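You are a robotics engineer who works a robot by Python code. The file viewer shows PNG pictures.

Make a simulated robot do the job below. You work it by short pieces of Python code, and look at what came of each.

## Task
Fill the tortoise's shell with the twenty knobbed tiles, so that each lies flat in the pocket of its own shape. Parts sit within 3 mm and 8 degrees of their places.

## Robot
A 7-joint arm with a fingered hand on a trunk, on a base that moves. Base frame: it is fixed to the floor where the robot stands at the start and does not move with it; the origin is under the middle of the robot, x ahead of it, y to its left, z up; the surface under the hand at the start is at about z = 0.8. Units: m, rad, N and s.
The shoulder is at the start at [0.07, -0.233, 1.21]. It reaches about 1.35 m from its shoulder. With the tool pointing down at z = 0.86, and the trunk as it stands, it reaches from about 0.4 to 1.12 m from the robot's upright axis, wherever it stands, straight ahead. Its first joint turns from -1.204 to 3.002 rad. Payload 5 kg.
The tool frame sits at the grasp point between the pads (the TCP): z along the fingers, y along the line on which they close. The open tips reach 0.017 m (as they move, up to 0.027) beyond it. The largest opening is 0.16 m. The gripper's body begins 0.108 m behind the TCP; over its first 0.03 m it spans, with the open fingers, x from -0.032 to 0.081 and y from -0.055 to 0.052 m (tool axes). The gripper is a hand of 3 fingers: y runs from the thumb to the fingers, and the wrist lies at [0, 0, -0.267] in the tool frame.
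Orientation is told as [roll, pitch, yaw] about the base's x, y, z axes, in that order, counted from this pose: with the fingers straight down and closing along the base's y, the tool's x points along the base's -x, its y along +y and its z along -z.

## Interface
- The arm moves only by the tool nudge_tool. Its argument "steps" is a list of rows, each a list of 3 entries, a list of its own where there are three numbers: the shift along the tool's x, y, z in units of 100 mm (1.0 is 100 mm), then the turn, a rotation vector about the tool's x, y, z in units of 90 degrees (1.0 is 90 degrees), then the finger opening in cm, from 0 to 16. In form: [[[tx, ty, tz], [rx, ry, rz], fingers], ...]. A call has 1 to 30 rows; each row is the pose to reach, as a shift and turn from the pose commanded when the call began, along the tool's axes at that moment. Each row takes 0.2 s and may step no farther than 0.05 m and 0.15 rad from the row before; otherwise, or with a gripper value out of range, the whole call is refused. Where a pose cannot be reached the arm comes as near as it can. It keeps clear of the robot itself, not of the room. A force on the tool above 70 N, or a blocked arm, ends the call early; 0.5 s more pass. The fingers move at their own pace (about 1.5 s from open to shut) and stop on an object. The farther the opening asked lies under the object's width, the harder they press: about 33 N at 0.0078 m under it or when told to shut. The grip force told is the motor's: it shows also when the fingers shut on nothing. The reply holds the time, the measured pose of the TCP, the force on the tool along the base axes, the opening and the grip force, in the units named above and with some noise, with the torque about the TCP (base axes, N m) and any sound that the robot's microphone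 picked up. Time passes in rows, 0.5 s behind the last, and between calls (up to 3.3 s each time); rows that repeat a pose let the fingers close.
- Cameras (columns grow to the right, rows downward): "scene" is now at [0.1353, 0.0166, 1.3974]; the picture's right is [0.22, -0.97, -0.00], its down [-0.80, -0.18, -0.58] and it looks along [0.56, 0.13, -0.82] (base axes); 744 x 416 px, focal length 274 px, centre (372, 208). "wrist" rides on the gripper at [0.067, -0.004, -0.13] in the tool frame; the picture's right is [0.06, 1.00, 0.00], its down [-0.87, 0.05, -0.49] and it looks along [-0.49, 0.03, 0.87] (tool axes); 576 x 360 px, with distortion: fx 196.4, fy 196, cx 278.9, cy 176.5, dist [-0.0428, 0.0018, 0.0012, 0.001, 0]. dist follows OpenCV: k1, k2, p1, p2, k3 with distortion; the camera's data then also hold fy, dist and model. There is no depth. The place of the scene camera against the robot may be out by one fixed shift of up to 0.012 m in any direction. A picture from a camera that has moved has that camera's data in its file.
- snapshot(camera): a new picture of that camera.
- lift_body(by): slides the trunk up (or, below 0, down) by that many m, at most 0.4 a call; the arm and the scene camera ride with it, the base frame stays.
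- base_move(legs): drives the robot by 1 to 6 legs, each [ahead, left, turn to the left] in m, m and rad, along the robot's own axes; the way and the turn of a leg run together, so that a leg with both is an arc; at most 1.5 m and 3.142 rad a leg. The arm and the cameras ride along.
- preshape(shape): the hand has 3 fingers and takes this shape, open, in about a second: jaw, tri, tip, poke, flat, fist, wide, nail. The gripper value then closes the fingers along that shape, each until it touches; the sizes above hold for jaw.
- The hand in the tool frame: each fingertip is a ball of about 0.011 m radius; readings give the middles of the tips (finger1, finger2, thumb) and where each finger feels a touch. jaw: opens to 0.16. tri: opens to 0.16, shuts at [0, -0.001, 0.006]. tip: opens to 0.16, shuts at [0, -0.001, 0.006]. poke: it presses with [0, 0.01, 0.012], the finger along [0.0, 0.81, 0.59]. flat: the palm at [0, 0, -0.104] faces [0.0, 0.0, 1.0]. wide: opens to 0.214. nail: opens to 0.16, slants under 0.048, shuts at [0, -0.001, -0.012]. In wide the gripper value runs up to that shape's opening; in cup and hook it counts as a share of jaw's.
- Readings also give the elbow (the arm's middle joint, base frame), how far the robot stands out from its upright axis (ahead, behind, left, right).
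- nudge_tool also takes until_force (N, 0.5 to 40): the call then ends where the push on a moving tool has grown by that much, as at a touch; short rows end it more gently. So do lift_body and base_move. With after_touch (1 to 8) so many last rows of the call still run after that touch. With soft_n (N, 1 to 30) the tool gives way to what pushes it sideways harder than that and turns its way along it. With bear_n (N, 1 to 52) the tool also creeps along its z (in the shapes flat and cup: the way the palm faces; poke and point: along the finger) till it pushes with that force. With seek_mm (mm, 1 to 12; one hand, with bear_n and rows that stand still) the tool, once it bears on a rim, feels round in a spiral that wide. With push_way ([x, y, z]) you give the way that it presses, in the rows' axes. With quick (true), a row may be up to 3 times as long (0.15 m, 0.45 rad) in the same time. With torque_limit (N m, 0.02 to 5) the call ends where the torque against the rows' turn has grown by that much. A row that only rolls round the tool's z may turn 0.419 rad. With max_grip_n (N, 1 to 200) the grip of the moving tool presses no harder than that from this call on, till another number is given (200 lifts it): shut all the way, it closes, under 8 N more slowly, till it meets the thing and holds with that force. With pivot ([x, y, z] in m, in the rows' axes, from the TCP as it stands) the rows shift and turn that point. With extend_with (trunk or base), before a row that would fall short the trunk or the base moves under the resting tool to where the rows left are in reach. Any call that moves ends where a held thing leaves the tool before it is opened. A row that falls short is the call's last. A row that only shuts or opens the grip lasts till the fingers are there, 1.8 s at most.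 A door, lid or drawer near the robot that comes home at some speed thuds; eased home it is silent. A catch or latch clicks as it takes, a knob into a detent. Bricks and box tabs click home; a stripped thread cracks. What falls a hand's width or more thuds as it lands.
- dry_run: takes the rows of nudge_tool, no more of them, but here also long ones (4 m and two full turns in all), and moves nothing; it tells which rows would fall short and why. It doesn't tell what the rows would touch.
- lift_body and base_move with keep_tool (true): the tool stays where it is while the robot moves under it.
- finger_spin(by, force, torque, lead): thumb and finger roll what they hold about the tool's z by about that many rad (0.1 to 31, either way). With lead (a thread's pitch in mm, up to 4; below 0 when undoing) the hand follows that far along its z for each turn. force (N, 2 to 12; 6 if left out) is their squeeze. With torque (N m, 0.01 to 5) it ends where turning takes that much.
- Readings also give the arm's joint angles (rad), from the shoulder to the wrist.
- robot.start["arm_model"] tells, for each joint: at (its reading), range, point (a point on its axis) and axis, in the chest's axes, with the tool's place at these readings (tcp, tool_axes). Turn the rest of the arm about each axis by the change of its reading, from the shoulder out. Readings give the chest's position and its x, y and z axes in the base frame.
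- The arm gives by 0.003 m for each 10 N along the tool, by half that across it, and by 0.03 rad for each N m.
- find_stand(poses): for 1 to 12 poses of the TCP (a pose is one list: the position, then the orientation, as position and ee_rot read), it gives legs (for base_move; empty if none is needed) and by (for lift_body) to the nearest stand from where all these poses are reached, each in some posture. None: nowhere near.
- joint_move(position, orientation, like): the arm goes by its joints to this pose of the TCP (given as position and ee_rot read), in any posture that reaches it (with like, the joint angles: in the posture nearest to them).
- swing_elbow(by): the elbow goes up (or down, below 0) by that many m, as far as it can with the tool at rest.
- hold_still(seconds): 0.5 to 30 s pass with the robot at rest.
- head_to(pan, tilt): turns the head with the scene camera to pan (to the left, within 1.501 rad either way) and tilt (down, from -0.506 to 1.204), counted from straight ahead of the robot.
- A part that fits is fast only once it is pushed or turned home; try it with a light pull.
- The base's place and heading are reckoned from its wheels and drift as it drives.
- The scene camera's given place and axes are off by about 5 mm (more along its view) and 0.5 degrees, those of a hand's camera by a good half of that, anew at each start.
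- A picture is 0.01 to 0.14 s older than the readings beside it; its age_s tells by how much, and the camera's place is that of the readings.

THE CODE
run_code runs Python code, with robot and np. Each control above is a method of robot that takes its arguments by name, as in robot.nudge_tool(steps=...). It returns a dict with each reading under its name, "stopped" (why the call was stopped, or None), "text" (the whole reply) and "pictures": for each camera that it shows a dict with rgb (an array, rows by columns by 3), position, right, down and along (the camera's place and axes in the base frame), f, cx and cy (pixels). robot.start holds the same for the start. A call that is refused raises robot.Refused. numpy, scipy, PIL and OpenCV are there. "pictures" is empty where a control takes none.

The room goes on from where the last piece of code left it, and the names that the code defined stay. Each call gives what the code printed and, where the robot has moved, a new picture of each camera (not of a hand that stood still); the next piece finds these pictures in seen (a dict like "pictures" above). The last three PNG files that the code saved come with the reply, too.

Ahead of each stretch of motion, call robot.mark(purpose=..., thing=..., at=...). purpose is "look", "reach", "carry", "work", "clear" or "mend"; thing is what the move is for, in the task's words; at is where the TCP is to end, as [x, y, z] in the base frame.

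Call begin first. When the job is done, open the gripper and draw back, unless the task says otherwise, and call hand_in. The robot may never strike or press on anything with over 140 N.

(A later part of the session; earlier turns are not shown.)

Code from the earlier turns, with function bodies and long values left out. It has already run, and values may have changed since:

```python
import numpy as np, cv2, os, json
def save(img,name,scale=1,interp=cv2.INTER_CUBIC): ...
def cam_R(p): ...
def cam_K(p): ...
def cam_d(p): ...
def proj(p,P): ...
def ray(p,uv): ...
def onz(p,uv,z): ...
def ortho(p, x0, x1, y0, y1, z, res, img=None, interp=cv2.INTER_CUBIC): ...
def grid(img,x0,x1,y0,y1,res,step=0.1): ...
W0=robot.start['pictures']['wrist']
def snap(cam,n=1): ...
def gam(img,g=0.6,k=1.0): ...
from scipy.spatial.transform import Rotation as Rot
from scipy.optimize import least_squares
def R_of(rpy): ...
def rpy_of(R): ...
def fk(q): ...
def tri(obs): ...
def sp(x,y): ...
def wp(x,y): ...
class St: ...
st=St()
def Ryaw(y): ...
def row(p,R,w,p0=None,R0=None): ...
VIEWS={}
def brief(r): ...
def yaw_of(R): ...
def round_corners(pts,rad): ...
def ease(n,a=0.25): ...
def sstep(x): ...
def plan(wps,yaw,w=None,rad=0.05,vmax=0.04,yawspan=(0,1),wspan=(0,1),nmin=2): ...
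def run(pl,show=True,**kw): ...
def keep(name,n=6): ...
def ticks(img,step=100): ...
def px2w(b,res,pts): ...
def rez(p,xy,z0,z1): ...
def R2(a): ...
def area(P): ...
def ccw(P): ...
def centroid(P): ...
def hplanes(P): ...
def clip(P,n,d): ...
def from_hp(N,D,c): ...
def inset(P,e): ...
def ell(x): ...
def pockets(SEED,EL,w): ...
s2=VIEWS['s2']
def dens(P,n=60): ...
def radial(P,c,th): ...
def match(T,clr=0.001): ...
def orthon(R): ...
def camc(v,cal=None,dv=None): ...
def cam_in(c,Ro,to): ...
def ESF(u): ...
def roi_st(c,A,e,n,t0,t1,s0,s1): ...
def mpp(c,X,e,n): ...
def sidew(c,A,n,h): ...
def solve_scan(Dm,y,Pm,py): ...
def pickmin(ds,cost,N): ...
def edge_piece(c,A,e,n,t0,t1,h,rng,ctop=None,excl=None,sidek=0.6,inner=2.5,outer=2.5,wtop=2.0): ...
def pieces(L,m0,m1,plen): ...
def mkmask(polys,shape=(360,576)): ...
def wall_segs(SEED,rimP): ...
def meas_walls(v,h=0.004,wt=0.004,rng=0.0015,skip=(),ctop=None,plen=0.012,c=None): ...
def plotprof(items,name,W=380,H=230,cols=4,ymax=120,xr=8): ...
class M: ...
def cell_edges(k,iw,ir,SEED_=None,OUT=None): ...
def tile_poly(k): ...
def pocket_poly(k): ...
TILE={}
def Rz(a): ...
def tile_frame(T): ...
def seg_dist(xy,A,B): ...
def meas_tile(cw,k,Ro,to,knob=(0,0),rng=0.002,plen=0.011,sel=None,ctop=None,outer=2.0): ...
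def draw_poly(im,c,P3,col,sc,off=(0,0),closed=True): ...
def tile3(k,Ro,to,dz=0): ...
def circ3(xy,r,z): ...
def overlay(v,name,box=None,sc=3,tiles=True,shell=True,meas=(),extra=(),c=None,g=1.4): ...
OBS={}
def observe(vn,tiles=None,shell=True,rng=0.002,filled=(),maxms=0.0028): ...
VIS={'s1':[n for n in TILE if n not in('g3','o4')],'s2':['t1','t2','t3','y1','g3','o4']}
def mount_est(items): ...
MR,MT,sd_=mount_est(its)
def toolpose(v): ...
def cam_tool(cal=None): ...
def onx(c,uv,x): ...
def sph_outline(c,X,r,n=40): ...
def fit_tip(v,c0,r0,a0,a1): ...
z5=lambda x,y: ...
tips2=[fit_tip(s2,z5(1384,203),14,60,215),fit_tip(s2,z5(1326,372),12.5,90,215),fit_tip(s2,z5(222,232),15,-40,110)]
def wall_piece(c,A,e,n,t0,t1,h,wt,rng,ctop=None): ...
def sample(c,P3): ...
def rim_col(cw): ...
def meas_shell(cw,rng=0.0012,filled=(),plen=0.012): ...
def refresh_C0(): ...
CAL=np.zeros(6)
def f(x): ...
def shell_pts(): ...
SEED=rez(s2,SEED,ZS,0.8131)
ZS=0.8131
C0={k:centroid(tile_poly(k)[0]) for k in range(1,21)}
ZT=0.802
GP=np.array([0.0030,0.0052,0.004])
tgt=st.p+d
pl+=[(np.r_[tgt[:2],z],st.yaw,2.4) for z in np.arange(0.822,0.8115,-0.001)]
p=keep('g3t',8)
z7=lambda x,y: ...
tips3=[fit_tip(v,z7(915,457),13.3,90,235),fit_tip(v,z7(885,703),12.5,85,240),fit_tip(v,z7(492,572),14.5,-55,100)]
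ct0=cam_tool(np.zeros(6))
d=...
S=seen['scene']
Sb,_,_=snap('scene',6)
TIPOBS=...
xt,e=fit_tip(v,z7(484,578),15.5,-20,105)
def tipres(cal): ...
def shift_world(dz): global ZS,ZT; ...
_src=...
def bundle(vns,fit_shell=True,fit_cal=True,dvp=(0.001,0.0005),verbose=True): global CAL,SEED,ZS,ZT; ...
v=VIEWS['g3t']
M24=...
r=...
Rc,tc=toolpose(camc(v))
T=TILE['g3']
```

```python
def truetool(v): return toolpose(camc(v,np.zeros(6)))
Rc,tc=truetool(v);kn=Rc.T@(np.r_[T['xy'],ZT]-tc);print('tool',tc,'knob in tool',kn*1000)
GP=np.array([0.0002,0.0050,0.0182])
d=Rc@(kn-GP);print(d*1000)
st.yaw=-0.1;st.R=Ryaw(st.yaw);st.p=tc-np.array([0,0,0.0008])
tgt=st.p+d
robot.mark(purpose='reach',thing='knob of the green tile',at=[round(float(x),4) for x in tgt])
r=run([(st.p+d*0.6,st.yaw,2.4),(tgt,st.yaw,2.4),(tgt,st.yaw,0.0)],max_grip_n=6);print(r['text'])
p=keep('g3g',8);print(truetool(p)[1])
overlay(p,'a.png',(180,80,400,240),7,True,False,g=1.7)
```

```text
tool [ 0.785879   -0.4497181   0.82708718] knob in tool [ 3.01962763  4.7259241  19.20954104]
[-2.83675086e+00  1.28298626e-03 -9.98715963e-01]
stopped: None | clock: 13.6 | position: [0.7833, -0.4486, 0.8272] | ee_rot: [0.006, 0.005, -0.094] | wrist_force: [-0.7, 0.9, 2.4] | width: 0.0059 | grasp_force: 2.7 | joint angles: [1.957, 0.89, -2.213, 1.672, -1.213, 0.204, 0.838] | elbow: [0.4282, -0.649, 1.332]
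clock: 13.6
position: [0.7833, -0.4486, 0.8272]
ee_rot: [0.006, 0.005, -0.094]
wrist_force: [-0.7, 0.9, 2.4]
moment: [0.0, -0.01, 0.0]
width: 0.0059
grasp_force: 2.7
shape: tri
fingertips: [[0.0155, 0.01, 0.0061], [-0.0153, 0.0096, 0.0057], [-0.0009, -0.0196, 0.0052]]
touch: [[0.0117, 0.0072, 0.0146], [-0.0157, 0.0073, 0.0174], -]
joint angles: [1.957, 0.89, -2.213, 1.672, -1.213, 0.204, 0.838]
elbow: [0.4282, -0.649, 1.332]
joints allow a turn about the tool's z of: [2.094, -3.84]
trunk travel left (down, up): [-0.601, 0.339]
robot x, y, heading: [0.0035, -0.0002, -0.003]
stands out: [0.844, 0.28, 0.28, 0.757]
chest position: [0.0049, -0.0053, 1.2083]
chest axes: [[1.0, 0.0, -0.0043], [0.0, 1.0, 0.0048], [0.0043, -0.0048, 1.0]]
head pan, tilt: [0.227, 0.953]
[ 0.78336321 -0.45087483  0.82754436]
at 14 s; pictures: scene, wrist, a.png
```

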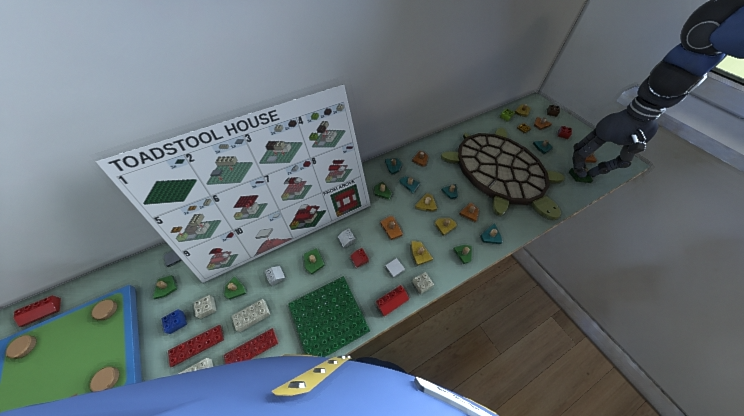

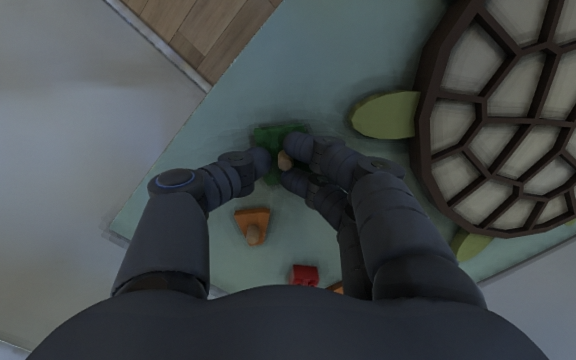

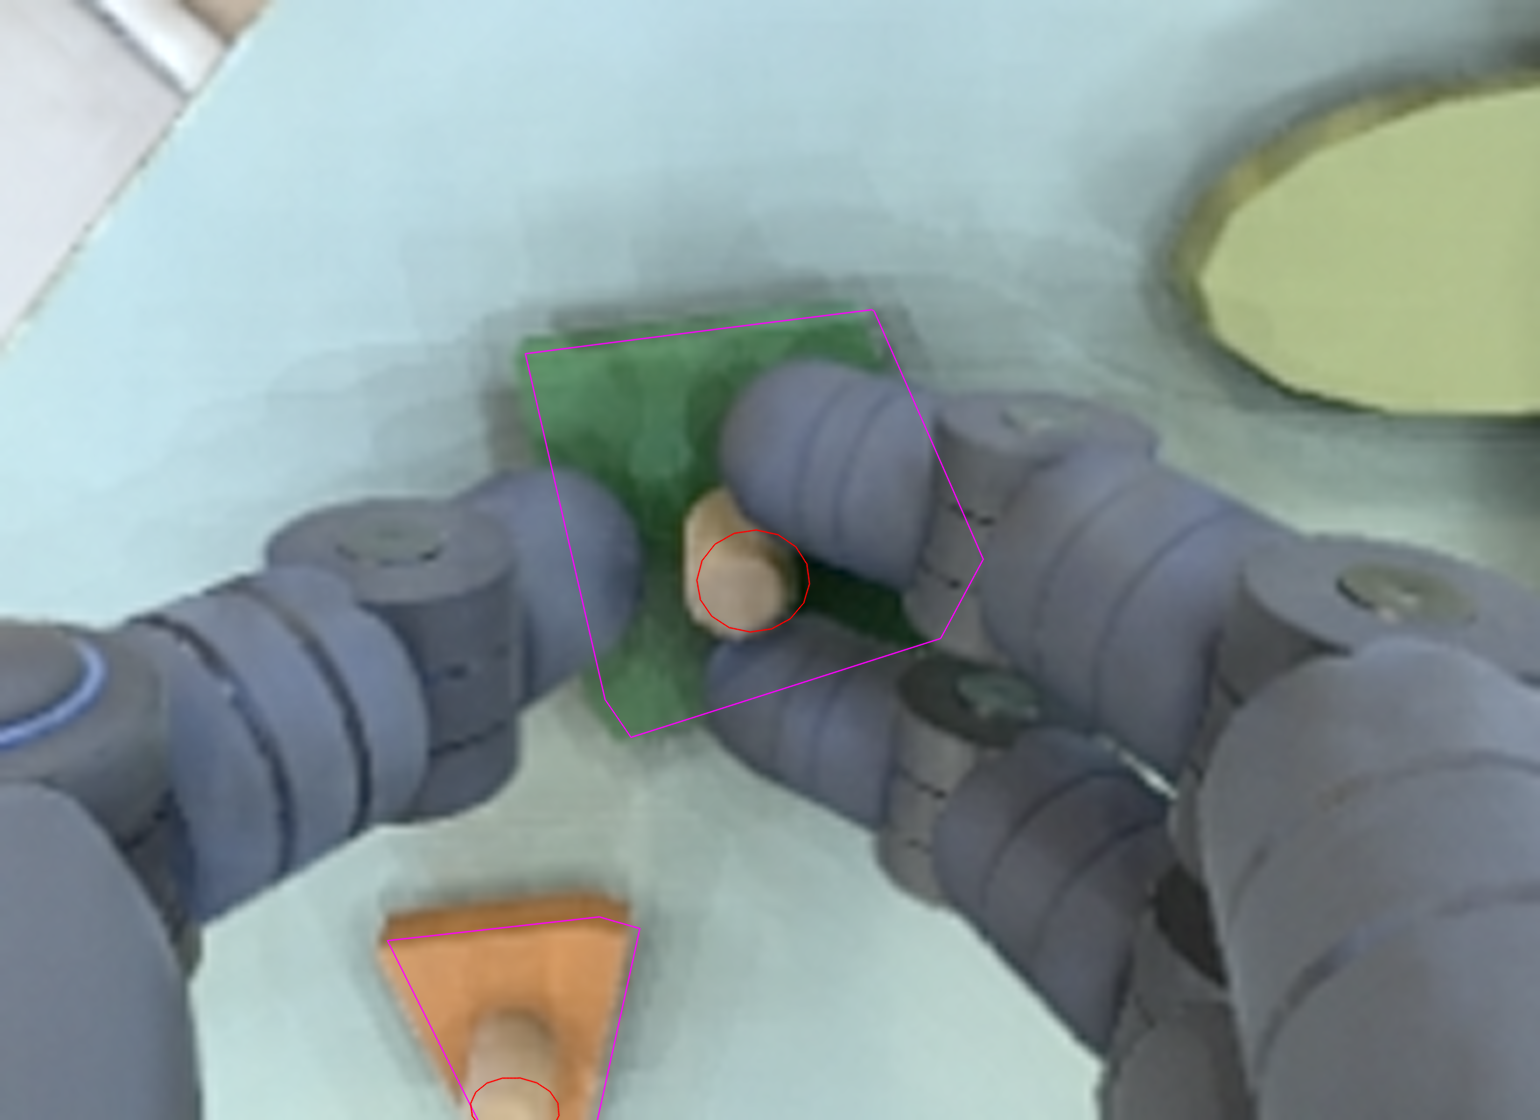

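```python
r=robot.hold_still(seconds=0.8);st.last=r;print(r['text'])
p=keep('g3g',8);print(truetool(p)[1])
overlay(p,'a.png',(180,80,400,240),7,True,False,g=1.7)
```

```text
clock: 14.4
position: [0.7821, -0.4503, 0.827]
ee_rot: [0.004, 0.005, -0.094]
wrist_force: [-0.2, -0.5, 0.4]
mean force: [-0.07, -0.22, 1.18]
moment: [-0.01, -0.02, 0.0]
width: 0.0044
grasp_force: 4.5
shape: tri
fingertips: [[0.015, 0.007, 0.0055], [-0.0154, 0.0065, 0.0039], [0.0008, -0.0133, 0.0035]]
touch: [[0.006, 0.0056, 0.0052], [-0.0049, 0.007, 0.0054], -]
joint angles: [1.957, 0.89, -2.213, 1.674, -1.213, 0.202, 0.838]
elbow: [0.4282, -0.649, 1.332]
trunk travel left (down, up): [-0.601, 0.339]
robot x, y, heading: [0.0035, -0.0002, -0.003]
stands out: [0.844, 0.28, 0.28, 0.757]
chest position: [0.0051, -0.0056, 1.2082]
chest axes: [[1.0, 0.0, -0.0044], [0.0, 1.0, 0.005], [0.0044, -0.005, 1.0]]
head pan, tilt: [0.227, 0.953]
[ 0.78390865 -0.45051168  0.82591187]
at 14 s; pictures: scene, wrist, a.png
```

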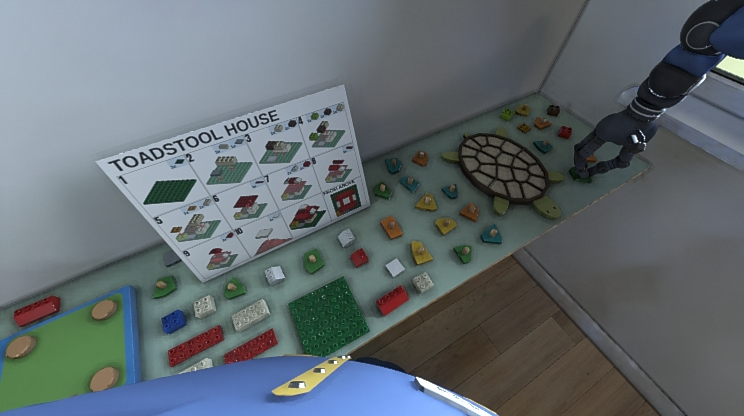

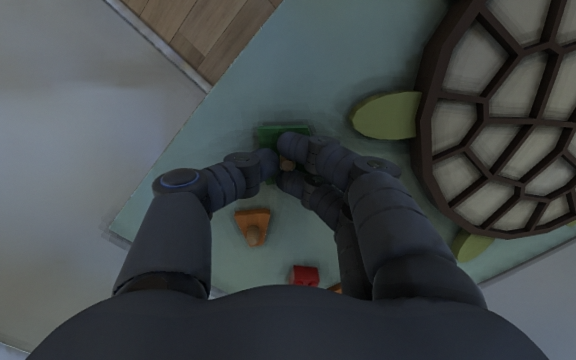

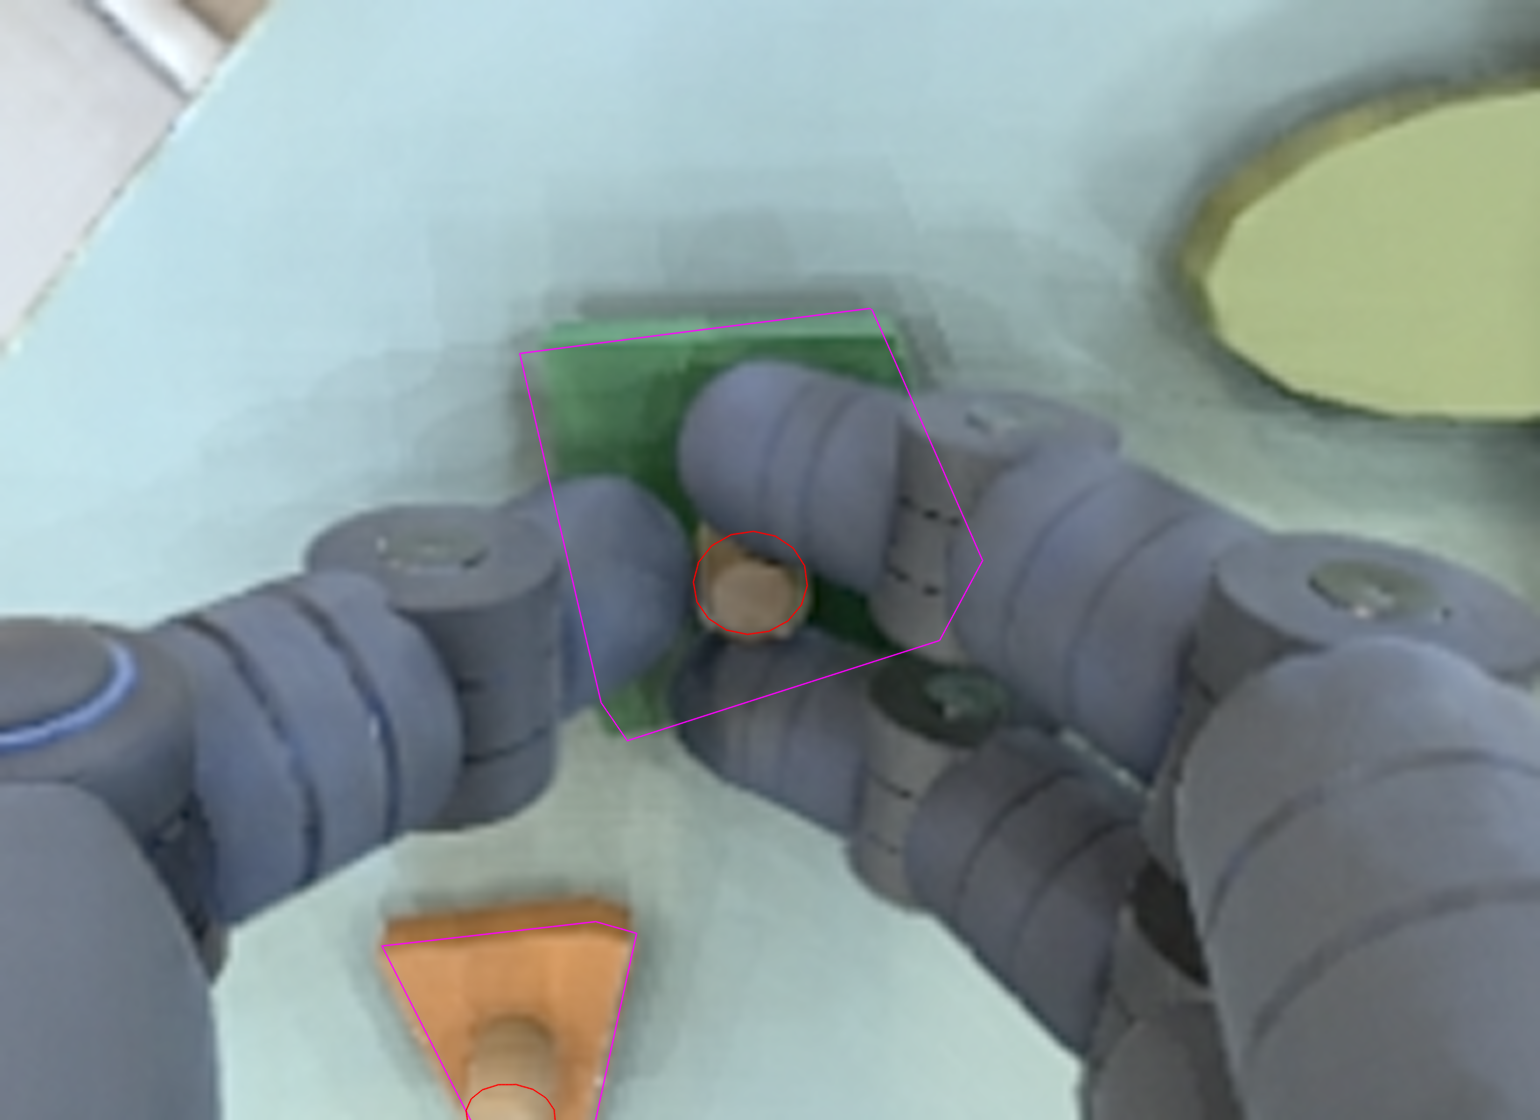

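```python
for i in range(3):
    r=robot.hold_still(seconds=0.5);st.last=r;print(r['position'],r['mean force'],r['width'],r['grasp_force'],r['fingertips'],r.get('touch'))
p=keep('g3g',8);print(truetool(p)[1])
ct=cam_tool();ft=np.array(r['fingertips'])
overlay(p,'a.png',(230,110,340,200),14,False,False,c=ct,extra=[(sph_outline(ct,f_,r_),(255,255,0)) for f_,r_ in zip(ft,[0.01,0.01,0.012])],g=2.0)
```

```text
[0.7822, -0.4502, 0.8271] [0.09, -0.29, 0.03] 0.0035 5.3 [[0.015, 0.0056, 0.0052], [-0.0154, 0.0065, 0.0039], [-0.0004, -0.0112, 0.0027]] [[0.0057, 0.0053, 0.0051], [-0.0058, 0.0074, 0.0053], [0.0008, -0.0037, 0.0068]]
[0.7822, -0.4502, 0.8274] [0.19, 0.2, 0.13] 0.0003 5.8 [[0.015, 0.0056, 0.0052], [-0.015, 0.0058, 0.0045], [-0.0002, -0.0115, 0.0038]] [[0.006, 0.0059, 0.0044], [-0.007, 0.0063, 0.0064], [-0.0007, -0.0036, 0.0052]]
[0.7821, -0.4503, 0.8271] [-0.08, 0.42, 0.33] 0.0 6.4 [[0.0143, 0.0054, 0.0046], [-0.0149, 0.005, 0.0053], [0.0001, -0.0111, 0.0028]] [[0.0064, 0.0048, 0.0042], [-0.0065, 0.0063, 0.0031], [0.0002, -0.0023, 0.0051]]
[ 0.78403791 -0.45049458  0.82602647]
at 16 s; pictures: scene, wrist, a.png
```

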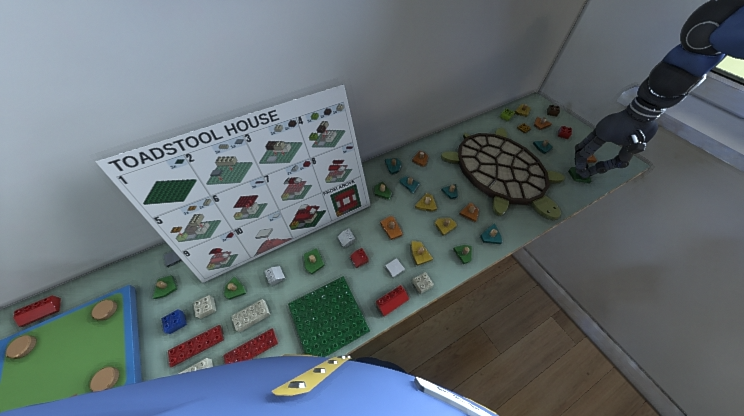

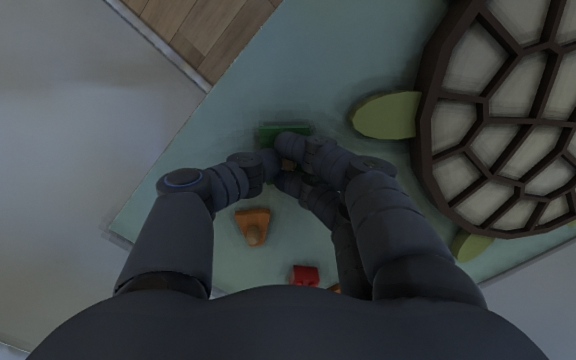

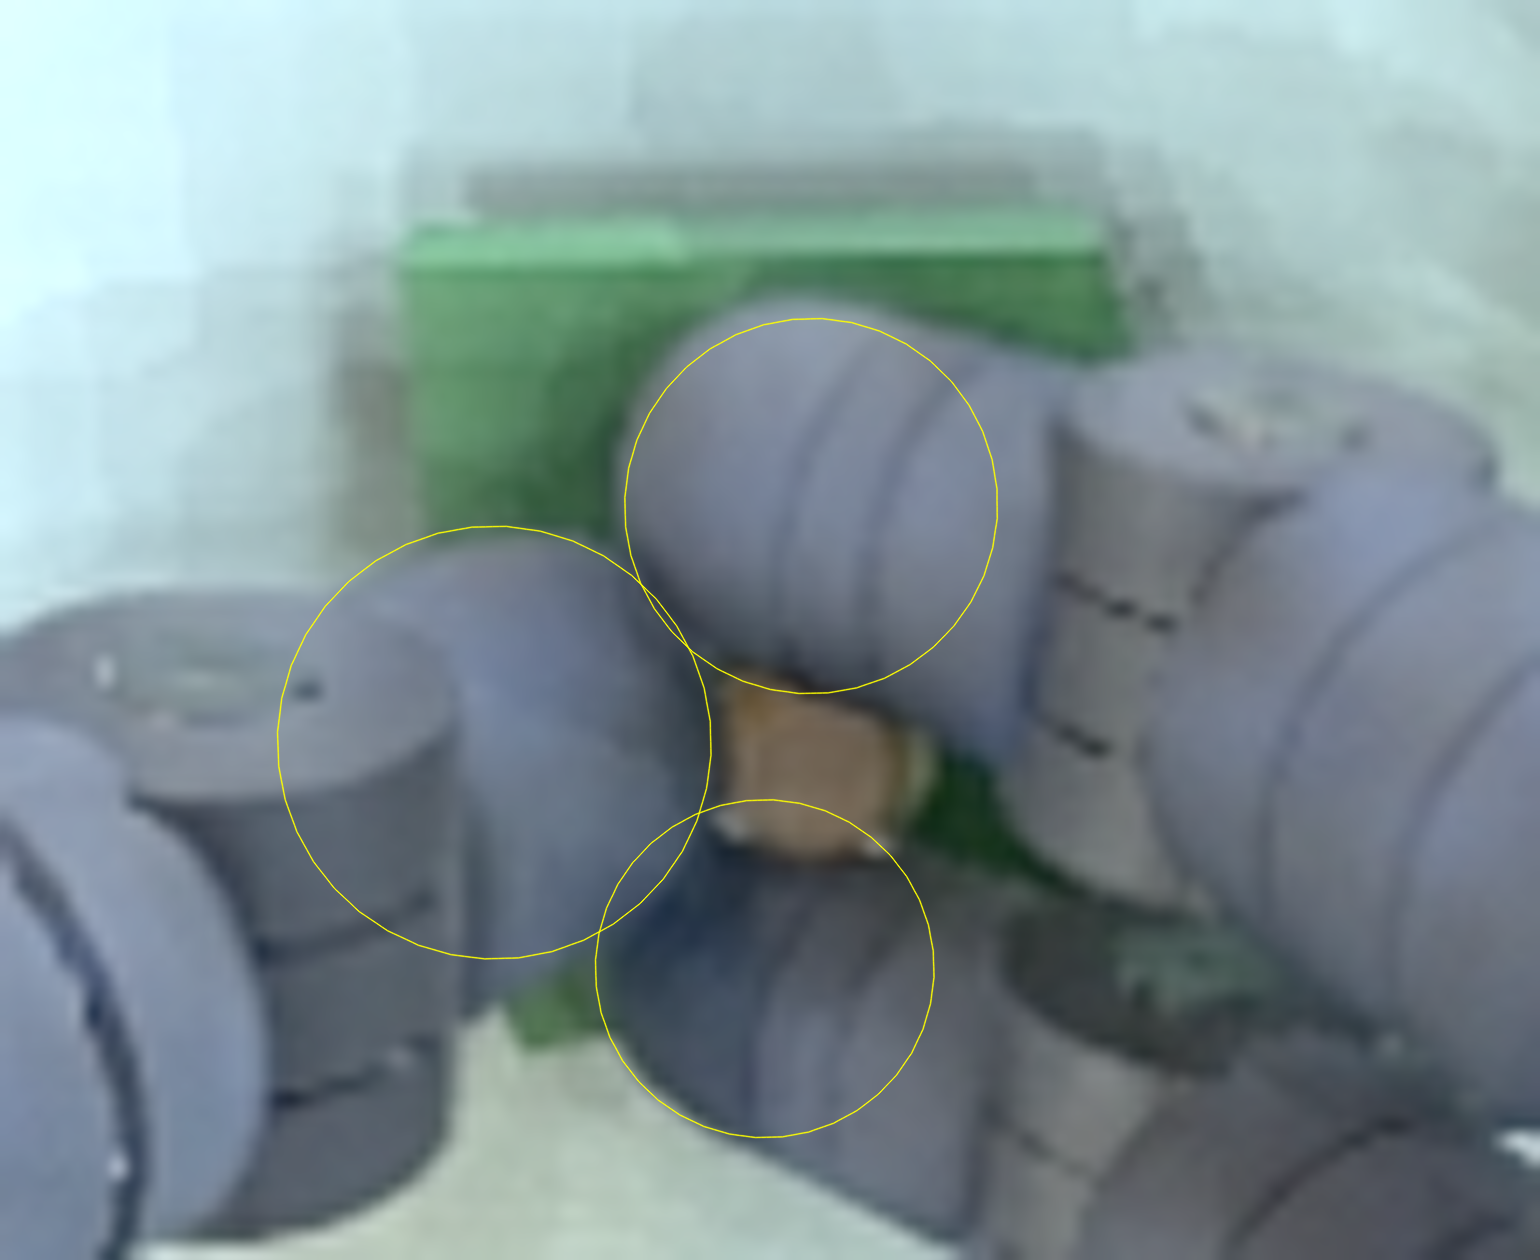

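```python
robot.mark(purpose='mend',thing='knob of the green tile',at=[round(float(x),4) for x in st.p+[0,0,0.001]])
r=run([(st.p+[0,0,0.001],st.yaw,2.6)]*1);print(r['fingertips'],r.get('touch'))
r=robot.hold_still(seconds=0.6);st.last=r;print(r['position'],r['mean force'],r['width'],r['grasp_force'],r['fingertips'],r.get('touch'))
p=keep('g3r',8);print(truetool(p)[1])
overlay(p,'a.png',(180,80,400,240),7,True,False,g=1.7)
```

```text
stopped: None | clock: 16.5 | position: [0.7828, -0.4501, 0.8276] | ee_rot: [0.004, 0.005, -0.094] | wrist_force: [0.5, 0.4, 0.8] | width: 0.0163 | grasp_force: 0.1 | joint angles: [1.958, 0.89, -2.211, 1.674, -1.215, 0.204, 0.838] | elbow: [0.4271, -0.6522, 1.3301]
[[0.0143, 0.0154, 0.0059], [-0.0148, 0.0162, 0.0061], [-0.0005, -0.0204, 0.0044]] [[0.0059, 0.0161, 0.0057], [-0.0056, 0.0169, 0.0043], None]
[0.7829, -0.4499, 0.828] [-0.11, 0.1, 0.59] 0.0269 0.2 [[0.0149, 0.0263, 0.0073], [-0.0154, 0.0263, 0.0071], [-0.0002, -0.0251, 0.0055]] [[0.0057, 0.0278, 0.0061], [-0.0087, 0.0273, 0.0098], None]
[ 0.78253113 -0.45007621  0.82738092]
at 18 s; pictures: scene, wrist, a.png
```

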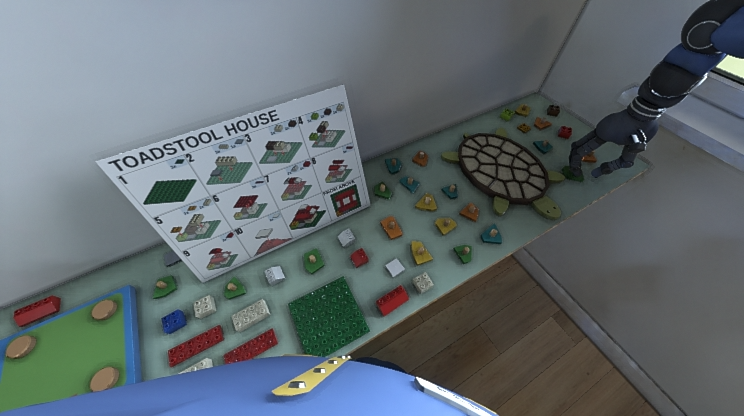

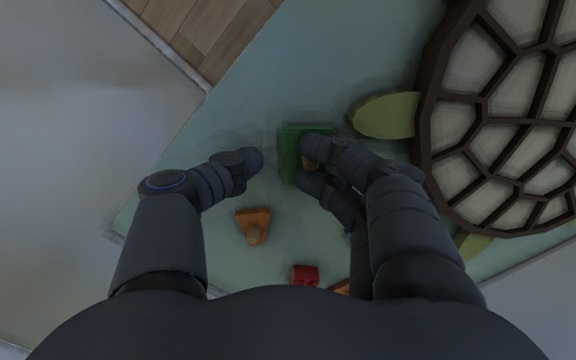

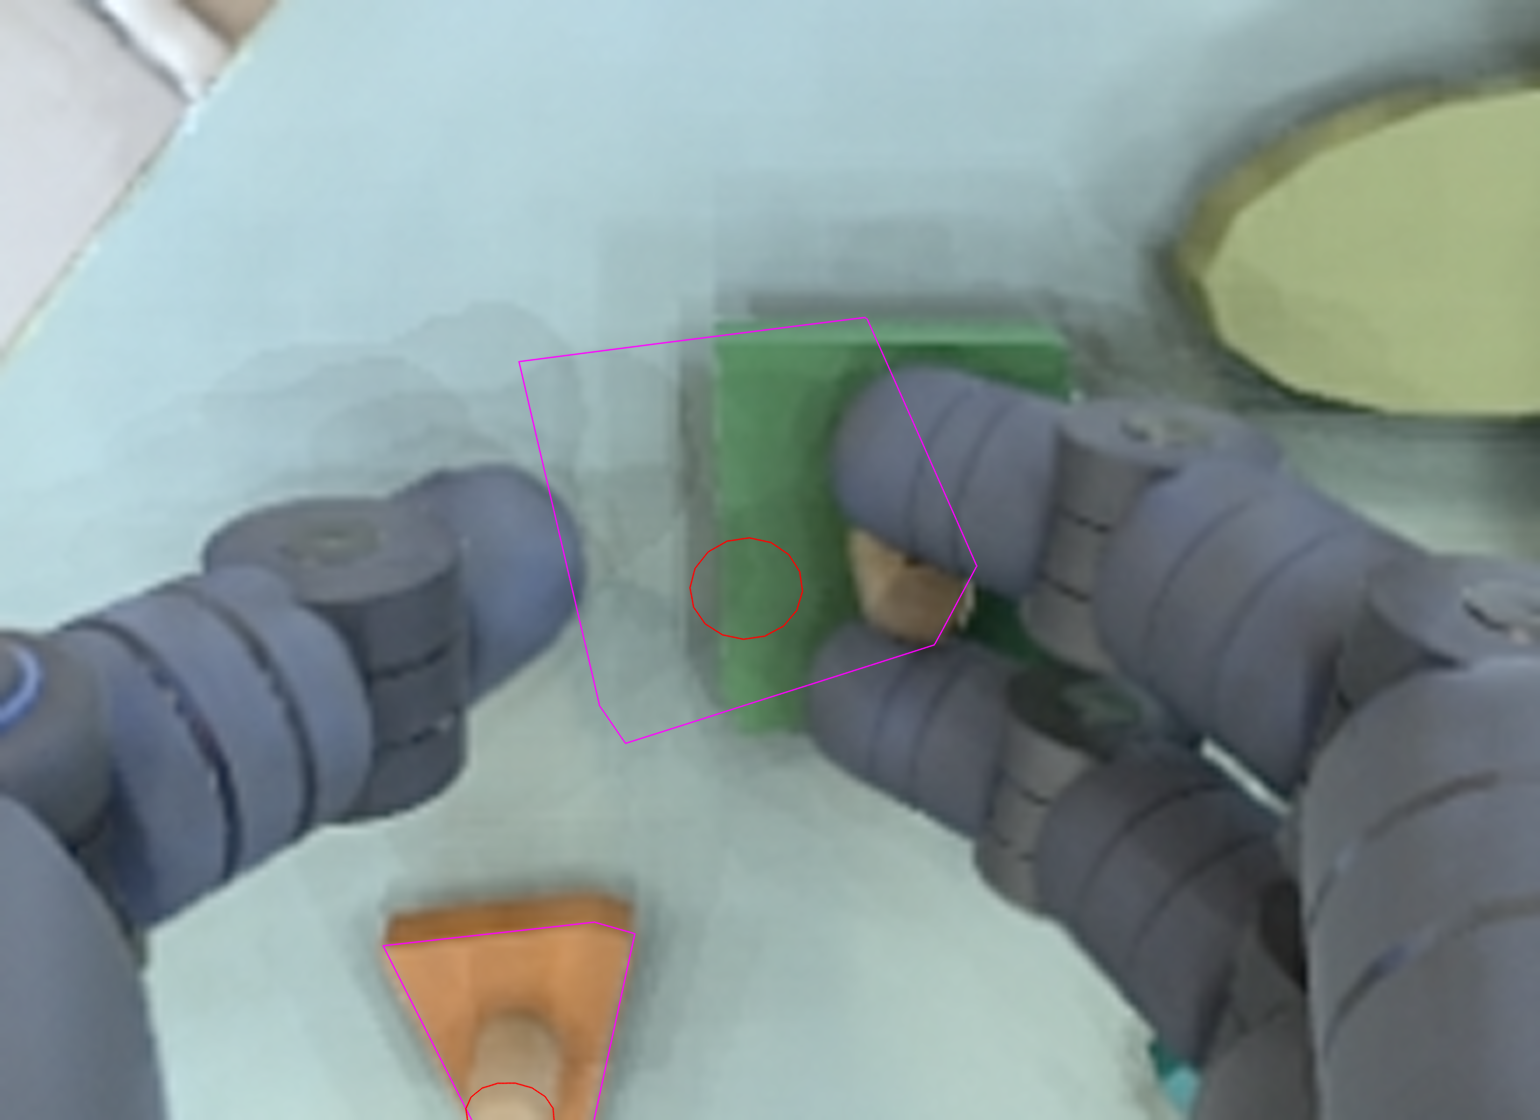

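```python
PTH=np.array([(0,360),(23,358),(107,300),(122,255),(138,205),(137,182),(148,170),(180,169),(209,162),(211,155),(222,151),(236,150),(243,147),(252,146.3),(259,149.5),(263.5,156),(264.3,163),(261,172),(248,180),(247,192),(228,198),(202,214),(208,262),(208,298),(290,283),(290,360)],float)
PF1=np.array([(550,360),(490,309),(467,275),(452,230),(423,182),(425,170),(408,160),(385,158),(362,144),(358,139),(345,136.3),(331,137),(318,132.5),(310,131.8),(303,134.5),(298.5,139.5),(297,146),(299,153),(304,158),(324,165),(326,175),(350,200),(370,235),(370,360)],float)
PF2=np.array([(350,360),(350,235),(328,211),(318,202),(318,199),(303,192),(296,187),(293.3,180),(295,173),(300,168.5),(308,167),(326,175),(370,200),(380,360)],float)
def handmask(ft,dil=3):
    ft=np.array(ft);ct=cam_tool();polys=[np.array([(200,360),(208,298),(290,283),(350,296),(380,360)])]
    for P,ref,f_ in zip((PF1,PF2,PTH),([0.0149,0.0235,0.0058],[-0.0149,0.0223,0.0058],[0,-0.024,0.0055]),ft):
        sh=proj(ct,np.array([ref[0],f_[1],(ref[2]+f_[2])/2]))-proj(ct,np.array(ref));w=np.interp(np.linalg.norm(P-proj(ct,np.array(ref)),axis=1),[25,60,110,170],[1,0.85,0.45,0])
        polys.append(P+w[:,None]*sh)
    m=np.zeros((360,576),np.uint8)
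    for P in polys: cv2.fillPoly(m,[np.round(P*8).astype(np.int32)],1,cv2.LINE_8,3)
    return cv2.dilate(m,cv2.getStructuringElement(cv2.MORPH_ELLIPSE,(2*dil+1,2*dil+1)))>0
def cam_view_tool(v):
    c=cam_tool();c.update(f32=v['f32'],rgb=v['rgb'])
    if 'mask' in v: c['mask']=v['mask']
    return c
def pose6(x,Rb): return Rb@Rot.from_rotvec([x[3],x[4],0]).as_matrix()@Rz(x[5]),x[:3]
def fit_pose(c,k,x0,Rb=np.eye(3),prior=(0.004,0.004,0.0005,0.003,0.003,0.15),rngs=(0.003,0.002,0.0012,0.001),plen=0.007,ctop=None):
    "tile top frame: R=Rb*tilt*Rz(th), in the frame of camera c"
    x0=np.array(x0,float);x=x0.copy();pr=np.array(prior)
    for rng in rngs:
        Ro,to=pose6(x,Rb)
        ms=[m for m in meas_tile(c,k,Ro,to,rng=rng,plen=plen,ctop=ctop) if m['sd']<0.7*m['ms']]
        if len(ms)<2: return x,ms,None
        d=ray(c,np.array([m['uv'] for m in ms]));N=np.array([m['n'] for m in ms]);A=np.array([m['A'] for m in ms]);sd=np.array([np.hypot(m['sd'],0.0001) for m in ms])
        def f(x):
            Ro,to=pose6(x,Rb);o=Ro.T@(c['position']-to);dd=d@Ro;X=o[:2]-dd[:,:2]*(o[2]/dd[:,2:3]);return ((X-A)*N).sum(1)
        for it in range(8):
            r=f(x)/sd;w=1/(1+(r/(2.0 if it>1 else 8))**2);Jm=np.array([(f(x+1e-6*e)/sd-r)/1e-6 for e in np.eye(6)]).T
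            H=Jm.T@(Jm*w[:,None])+np.diag(1/pr**2);x=x-np.linalg.solve(H,Jm.T@(w*r)+(x-x0)/pr**2)
    for m,r,s in zip(ms,f(x),sd): m['res']=r;m['ok']=abs(r)<3*s
    return x,ms,np.sqrt(np.diag(np.linalg.inv(H)))
def showmask(im,v,box,sc):
    m=cv2.resize(v['mask'][box[1]:box[3],box[0]:box[2]].astype(np.uint8),None,fx=sc,fy=sc,interpolation=cv2.INTER_NEAREST)
    cs,_=cv2.findContours(m,cv2.RETR_LIST,cv2.CHAIN_APPROX_SIMPLE);cv2.drawContours(im,cs,-1,(90,90,255),1);return im
def show_fit(v,c,k,x,ms,Rb=np.eye(3),name='a.png',box=(200,90,380,210),sc=7,extra=()):
    Ro,to=pose6(x,Rb)
    im=overlay(v,None,box,sc,False,False,meas=ms,c=c,g=1.7,extra=[(tile3(k,Ro,to),(255,0,255)),(circ3((0,0),M.KR,M.KH)@Ro.T+to,(255,0,0))]+list(extra))
    if 'mask' in v: showmask(im,v,box,sc)
    if name: save(im,name)
    return im
v=VIEWS['g3r'];v['mask']=handmask(v['read']['fingertips'],2)
Rc,tc=truetool(v);kw=tc+Rc@np.array([0,0.027,0.019]);T=TILE['g3'];T['xy0']=T['xy'].copy();T['th0']=T['th']
x,ms,sg=fit_pose(camc(v),3,[kw[0],kw[1],ZT,0,0,T['th']-0.15]);print(x,sg*1000,len(ms),np.round([m['res']*1000 for m in ms],2))
show_fit(v,camc(v),3,x,ms)
```

```text
[ 7.85088575e-01 -4.23689485e-01  8.07919430e-01 -2.62145734e-06
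 -1.61497368e-07 -9.84677611e-01] [0.15691868 0.53846509 0.49969474 2.99995356 2.99996052 6.77408725] 6 [ 0.01  0.01 -0.06  0.05  0.02 -0.03]
at 18 s; pictures: a.png
```

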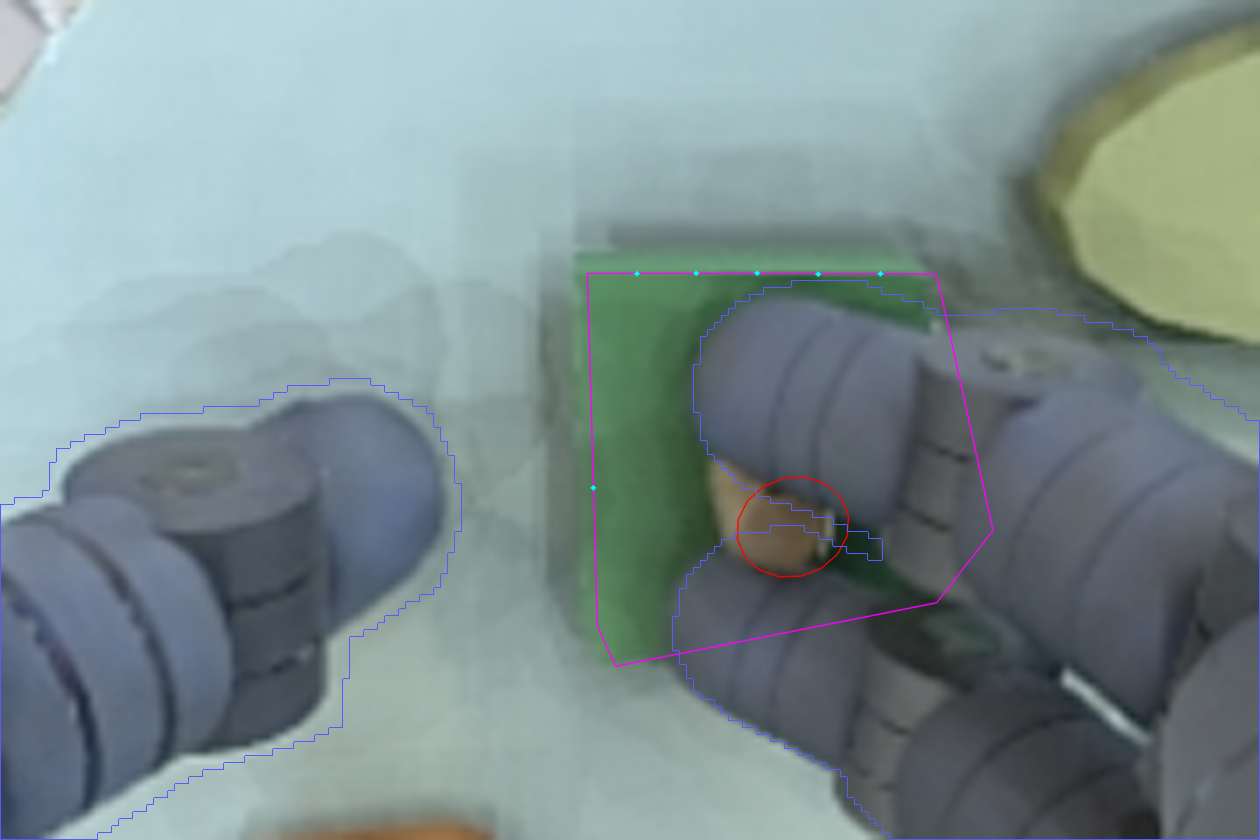

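```python
def tile_profiles(cw,k,Ro,to,lab=''):
    c=cam_in(cw,Ro,to);P,E=tile_poly(k);items=[]
    for l,A,B,n in E:
        A=A-C0[k];B=B-C0[k];L=np.linalg.norm(B-A);e=(B-A)/L
        if L<0.015: continue
        g=roi_st(c,A,e,n,0.004,min(L-0.004,0.018),-0.006,0.008)
        if g is None: continue
        s,t,m,xy,sl=g;m=m&~c['mask'][sl]
        if m.sum()>60: items.append((s[m],c['f32'][sl][m],[0,sidew(c,A,n,M.HT)],lab+str(l)))
    return items
items=tile_profiles(camc(v),3,*pose6(x,np.eye(3)),'g3r')
T0=dict(xy=T['xy0'],th=T['th0'])
for vn in ['g3t','g3h','s2']: items+=tile_profiles(camc(VIEWS[vn]),3,*tile_frame(T0),vn)
for nm in ['t3','y1','t2']: items+=tile_profiles(camc(s2),TILE[nm]['k'],*tile_frame(TILE[nm]),nm)
plotprof(items[:24],'a.png',ymax=140)
```

```text
at 18 s; pictures: a.png
```

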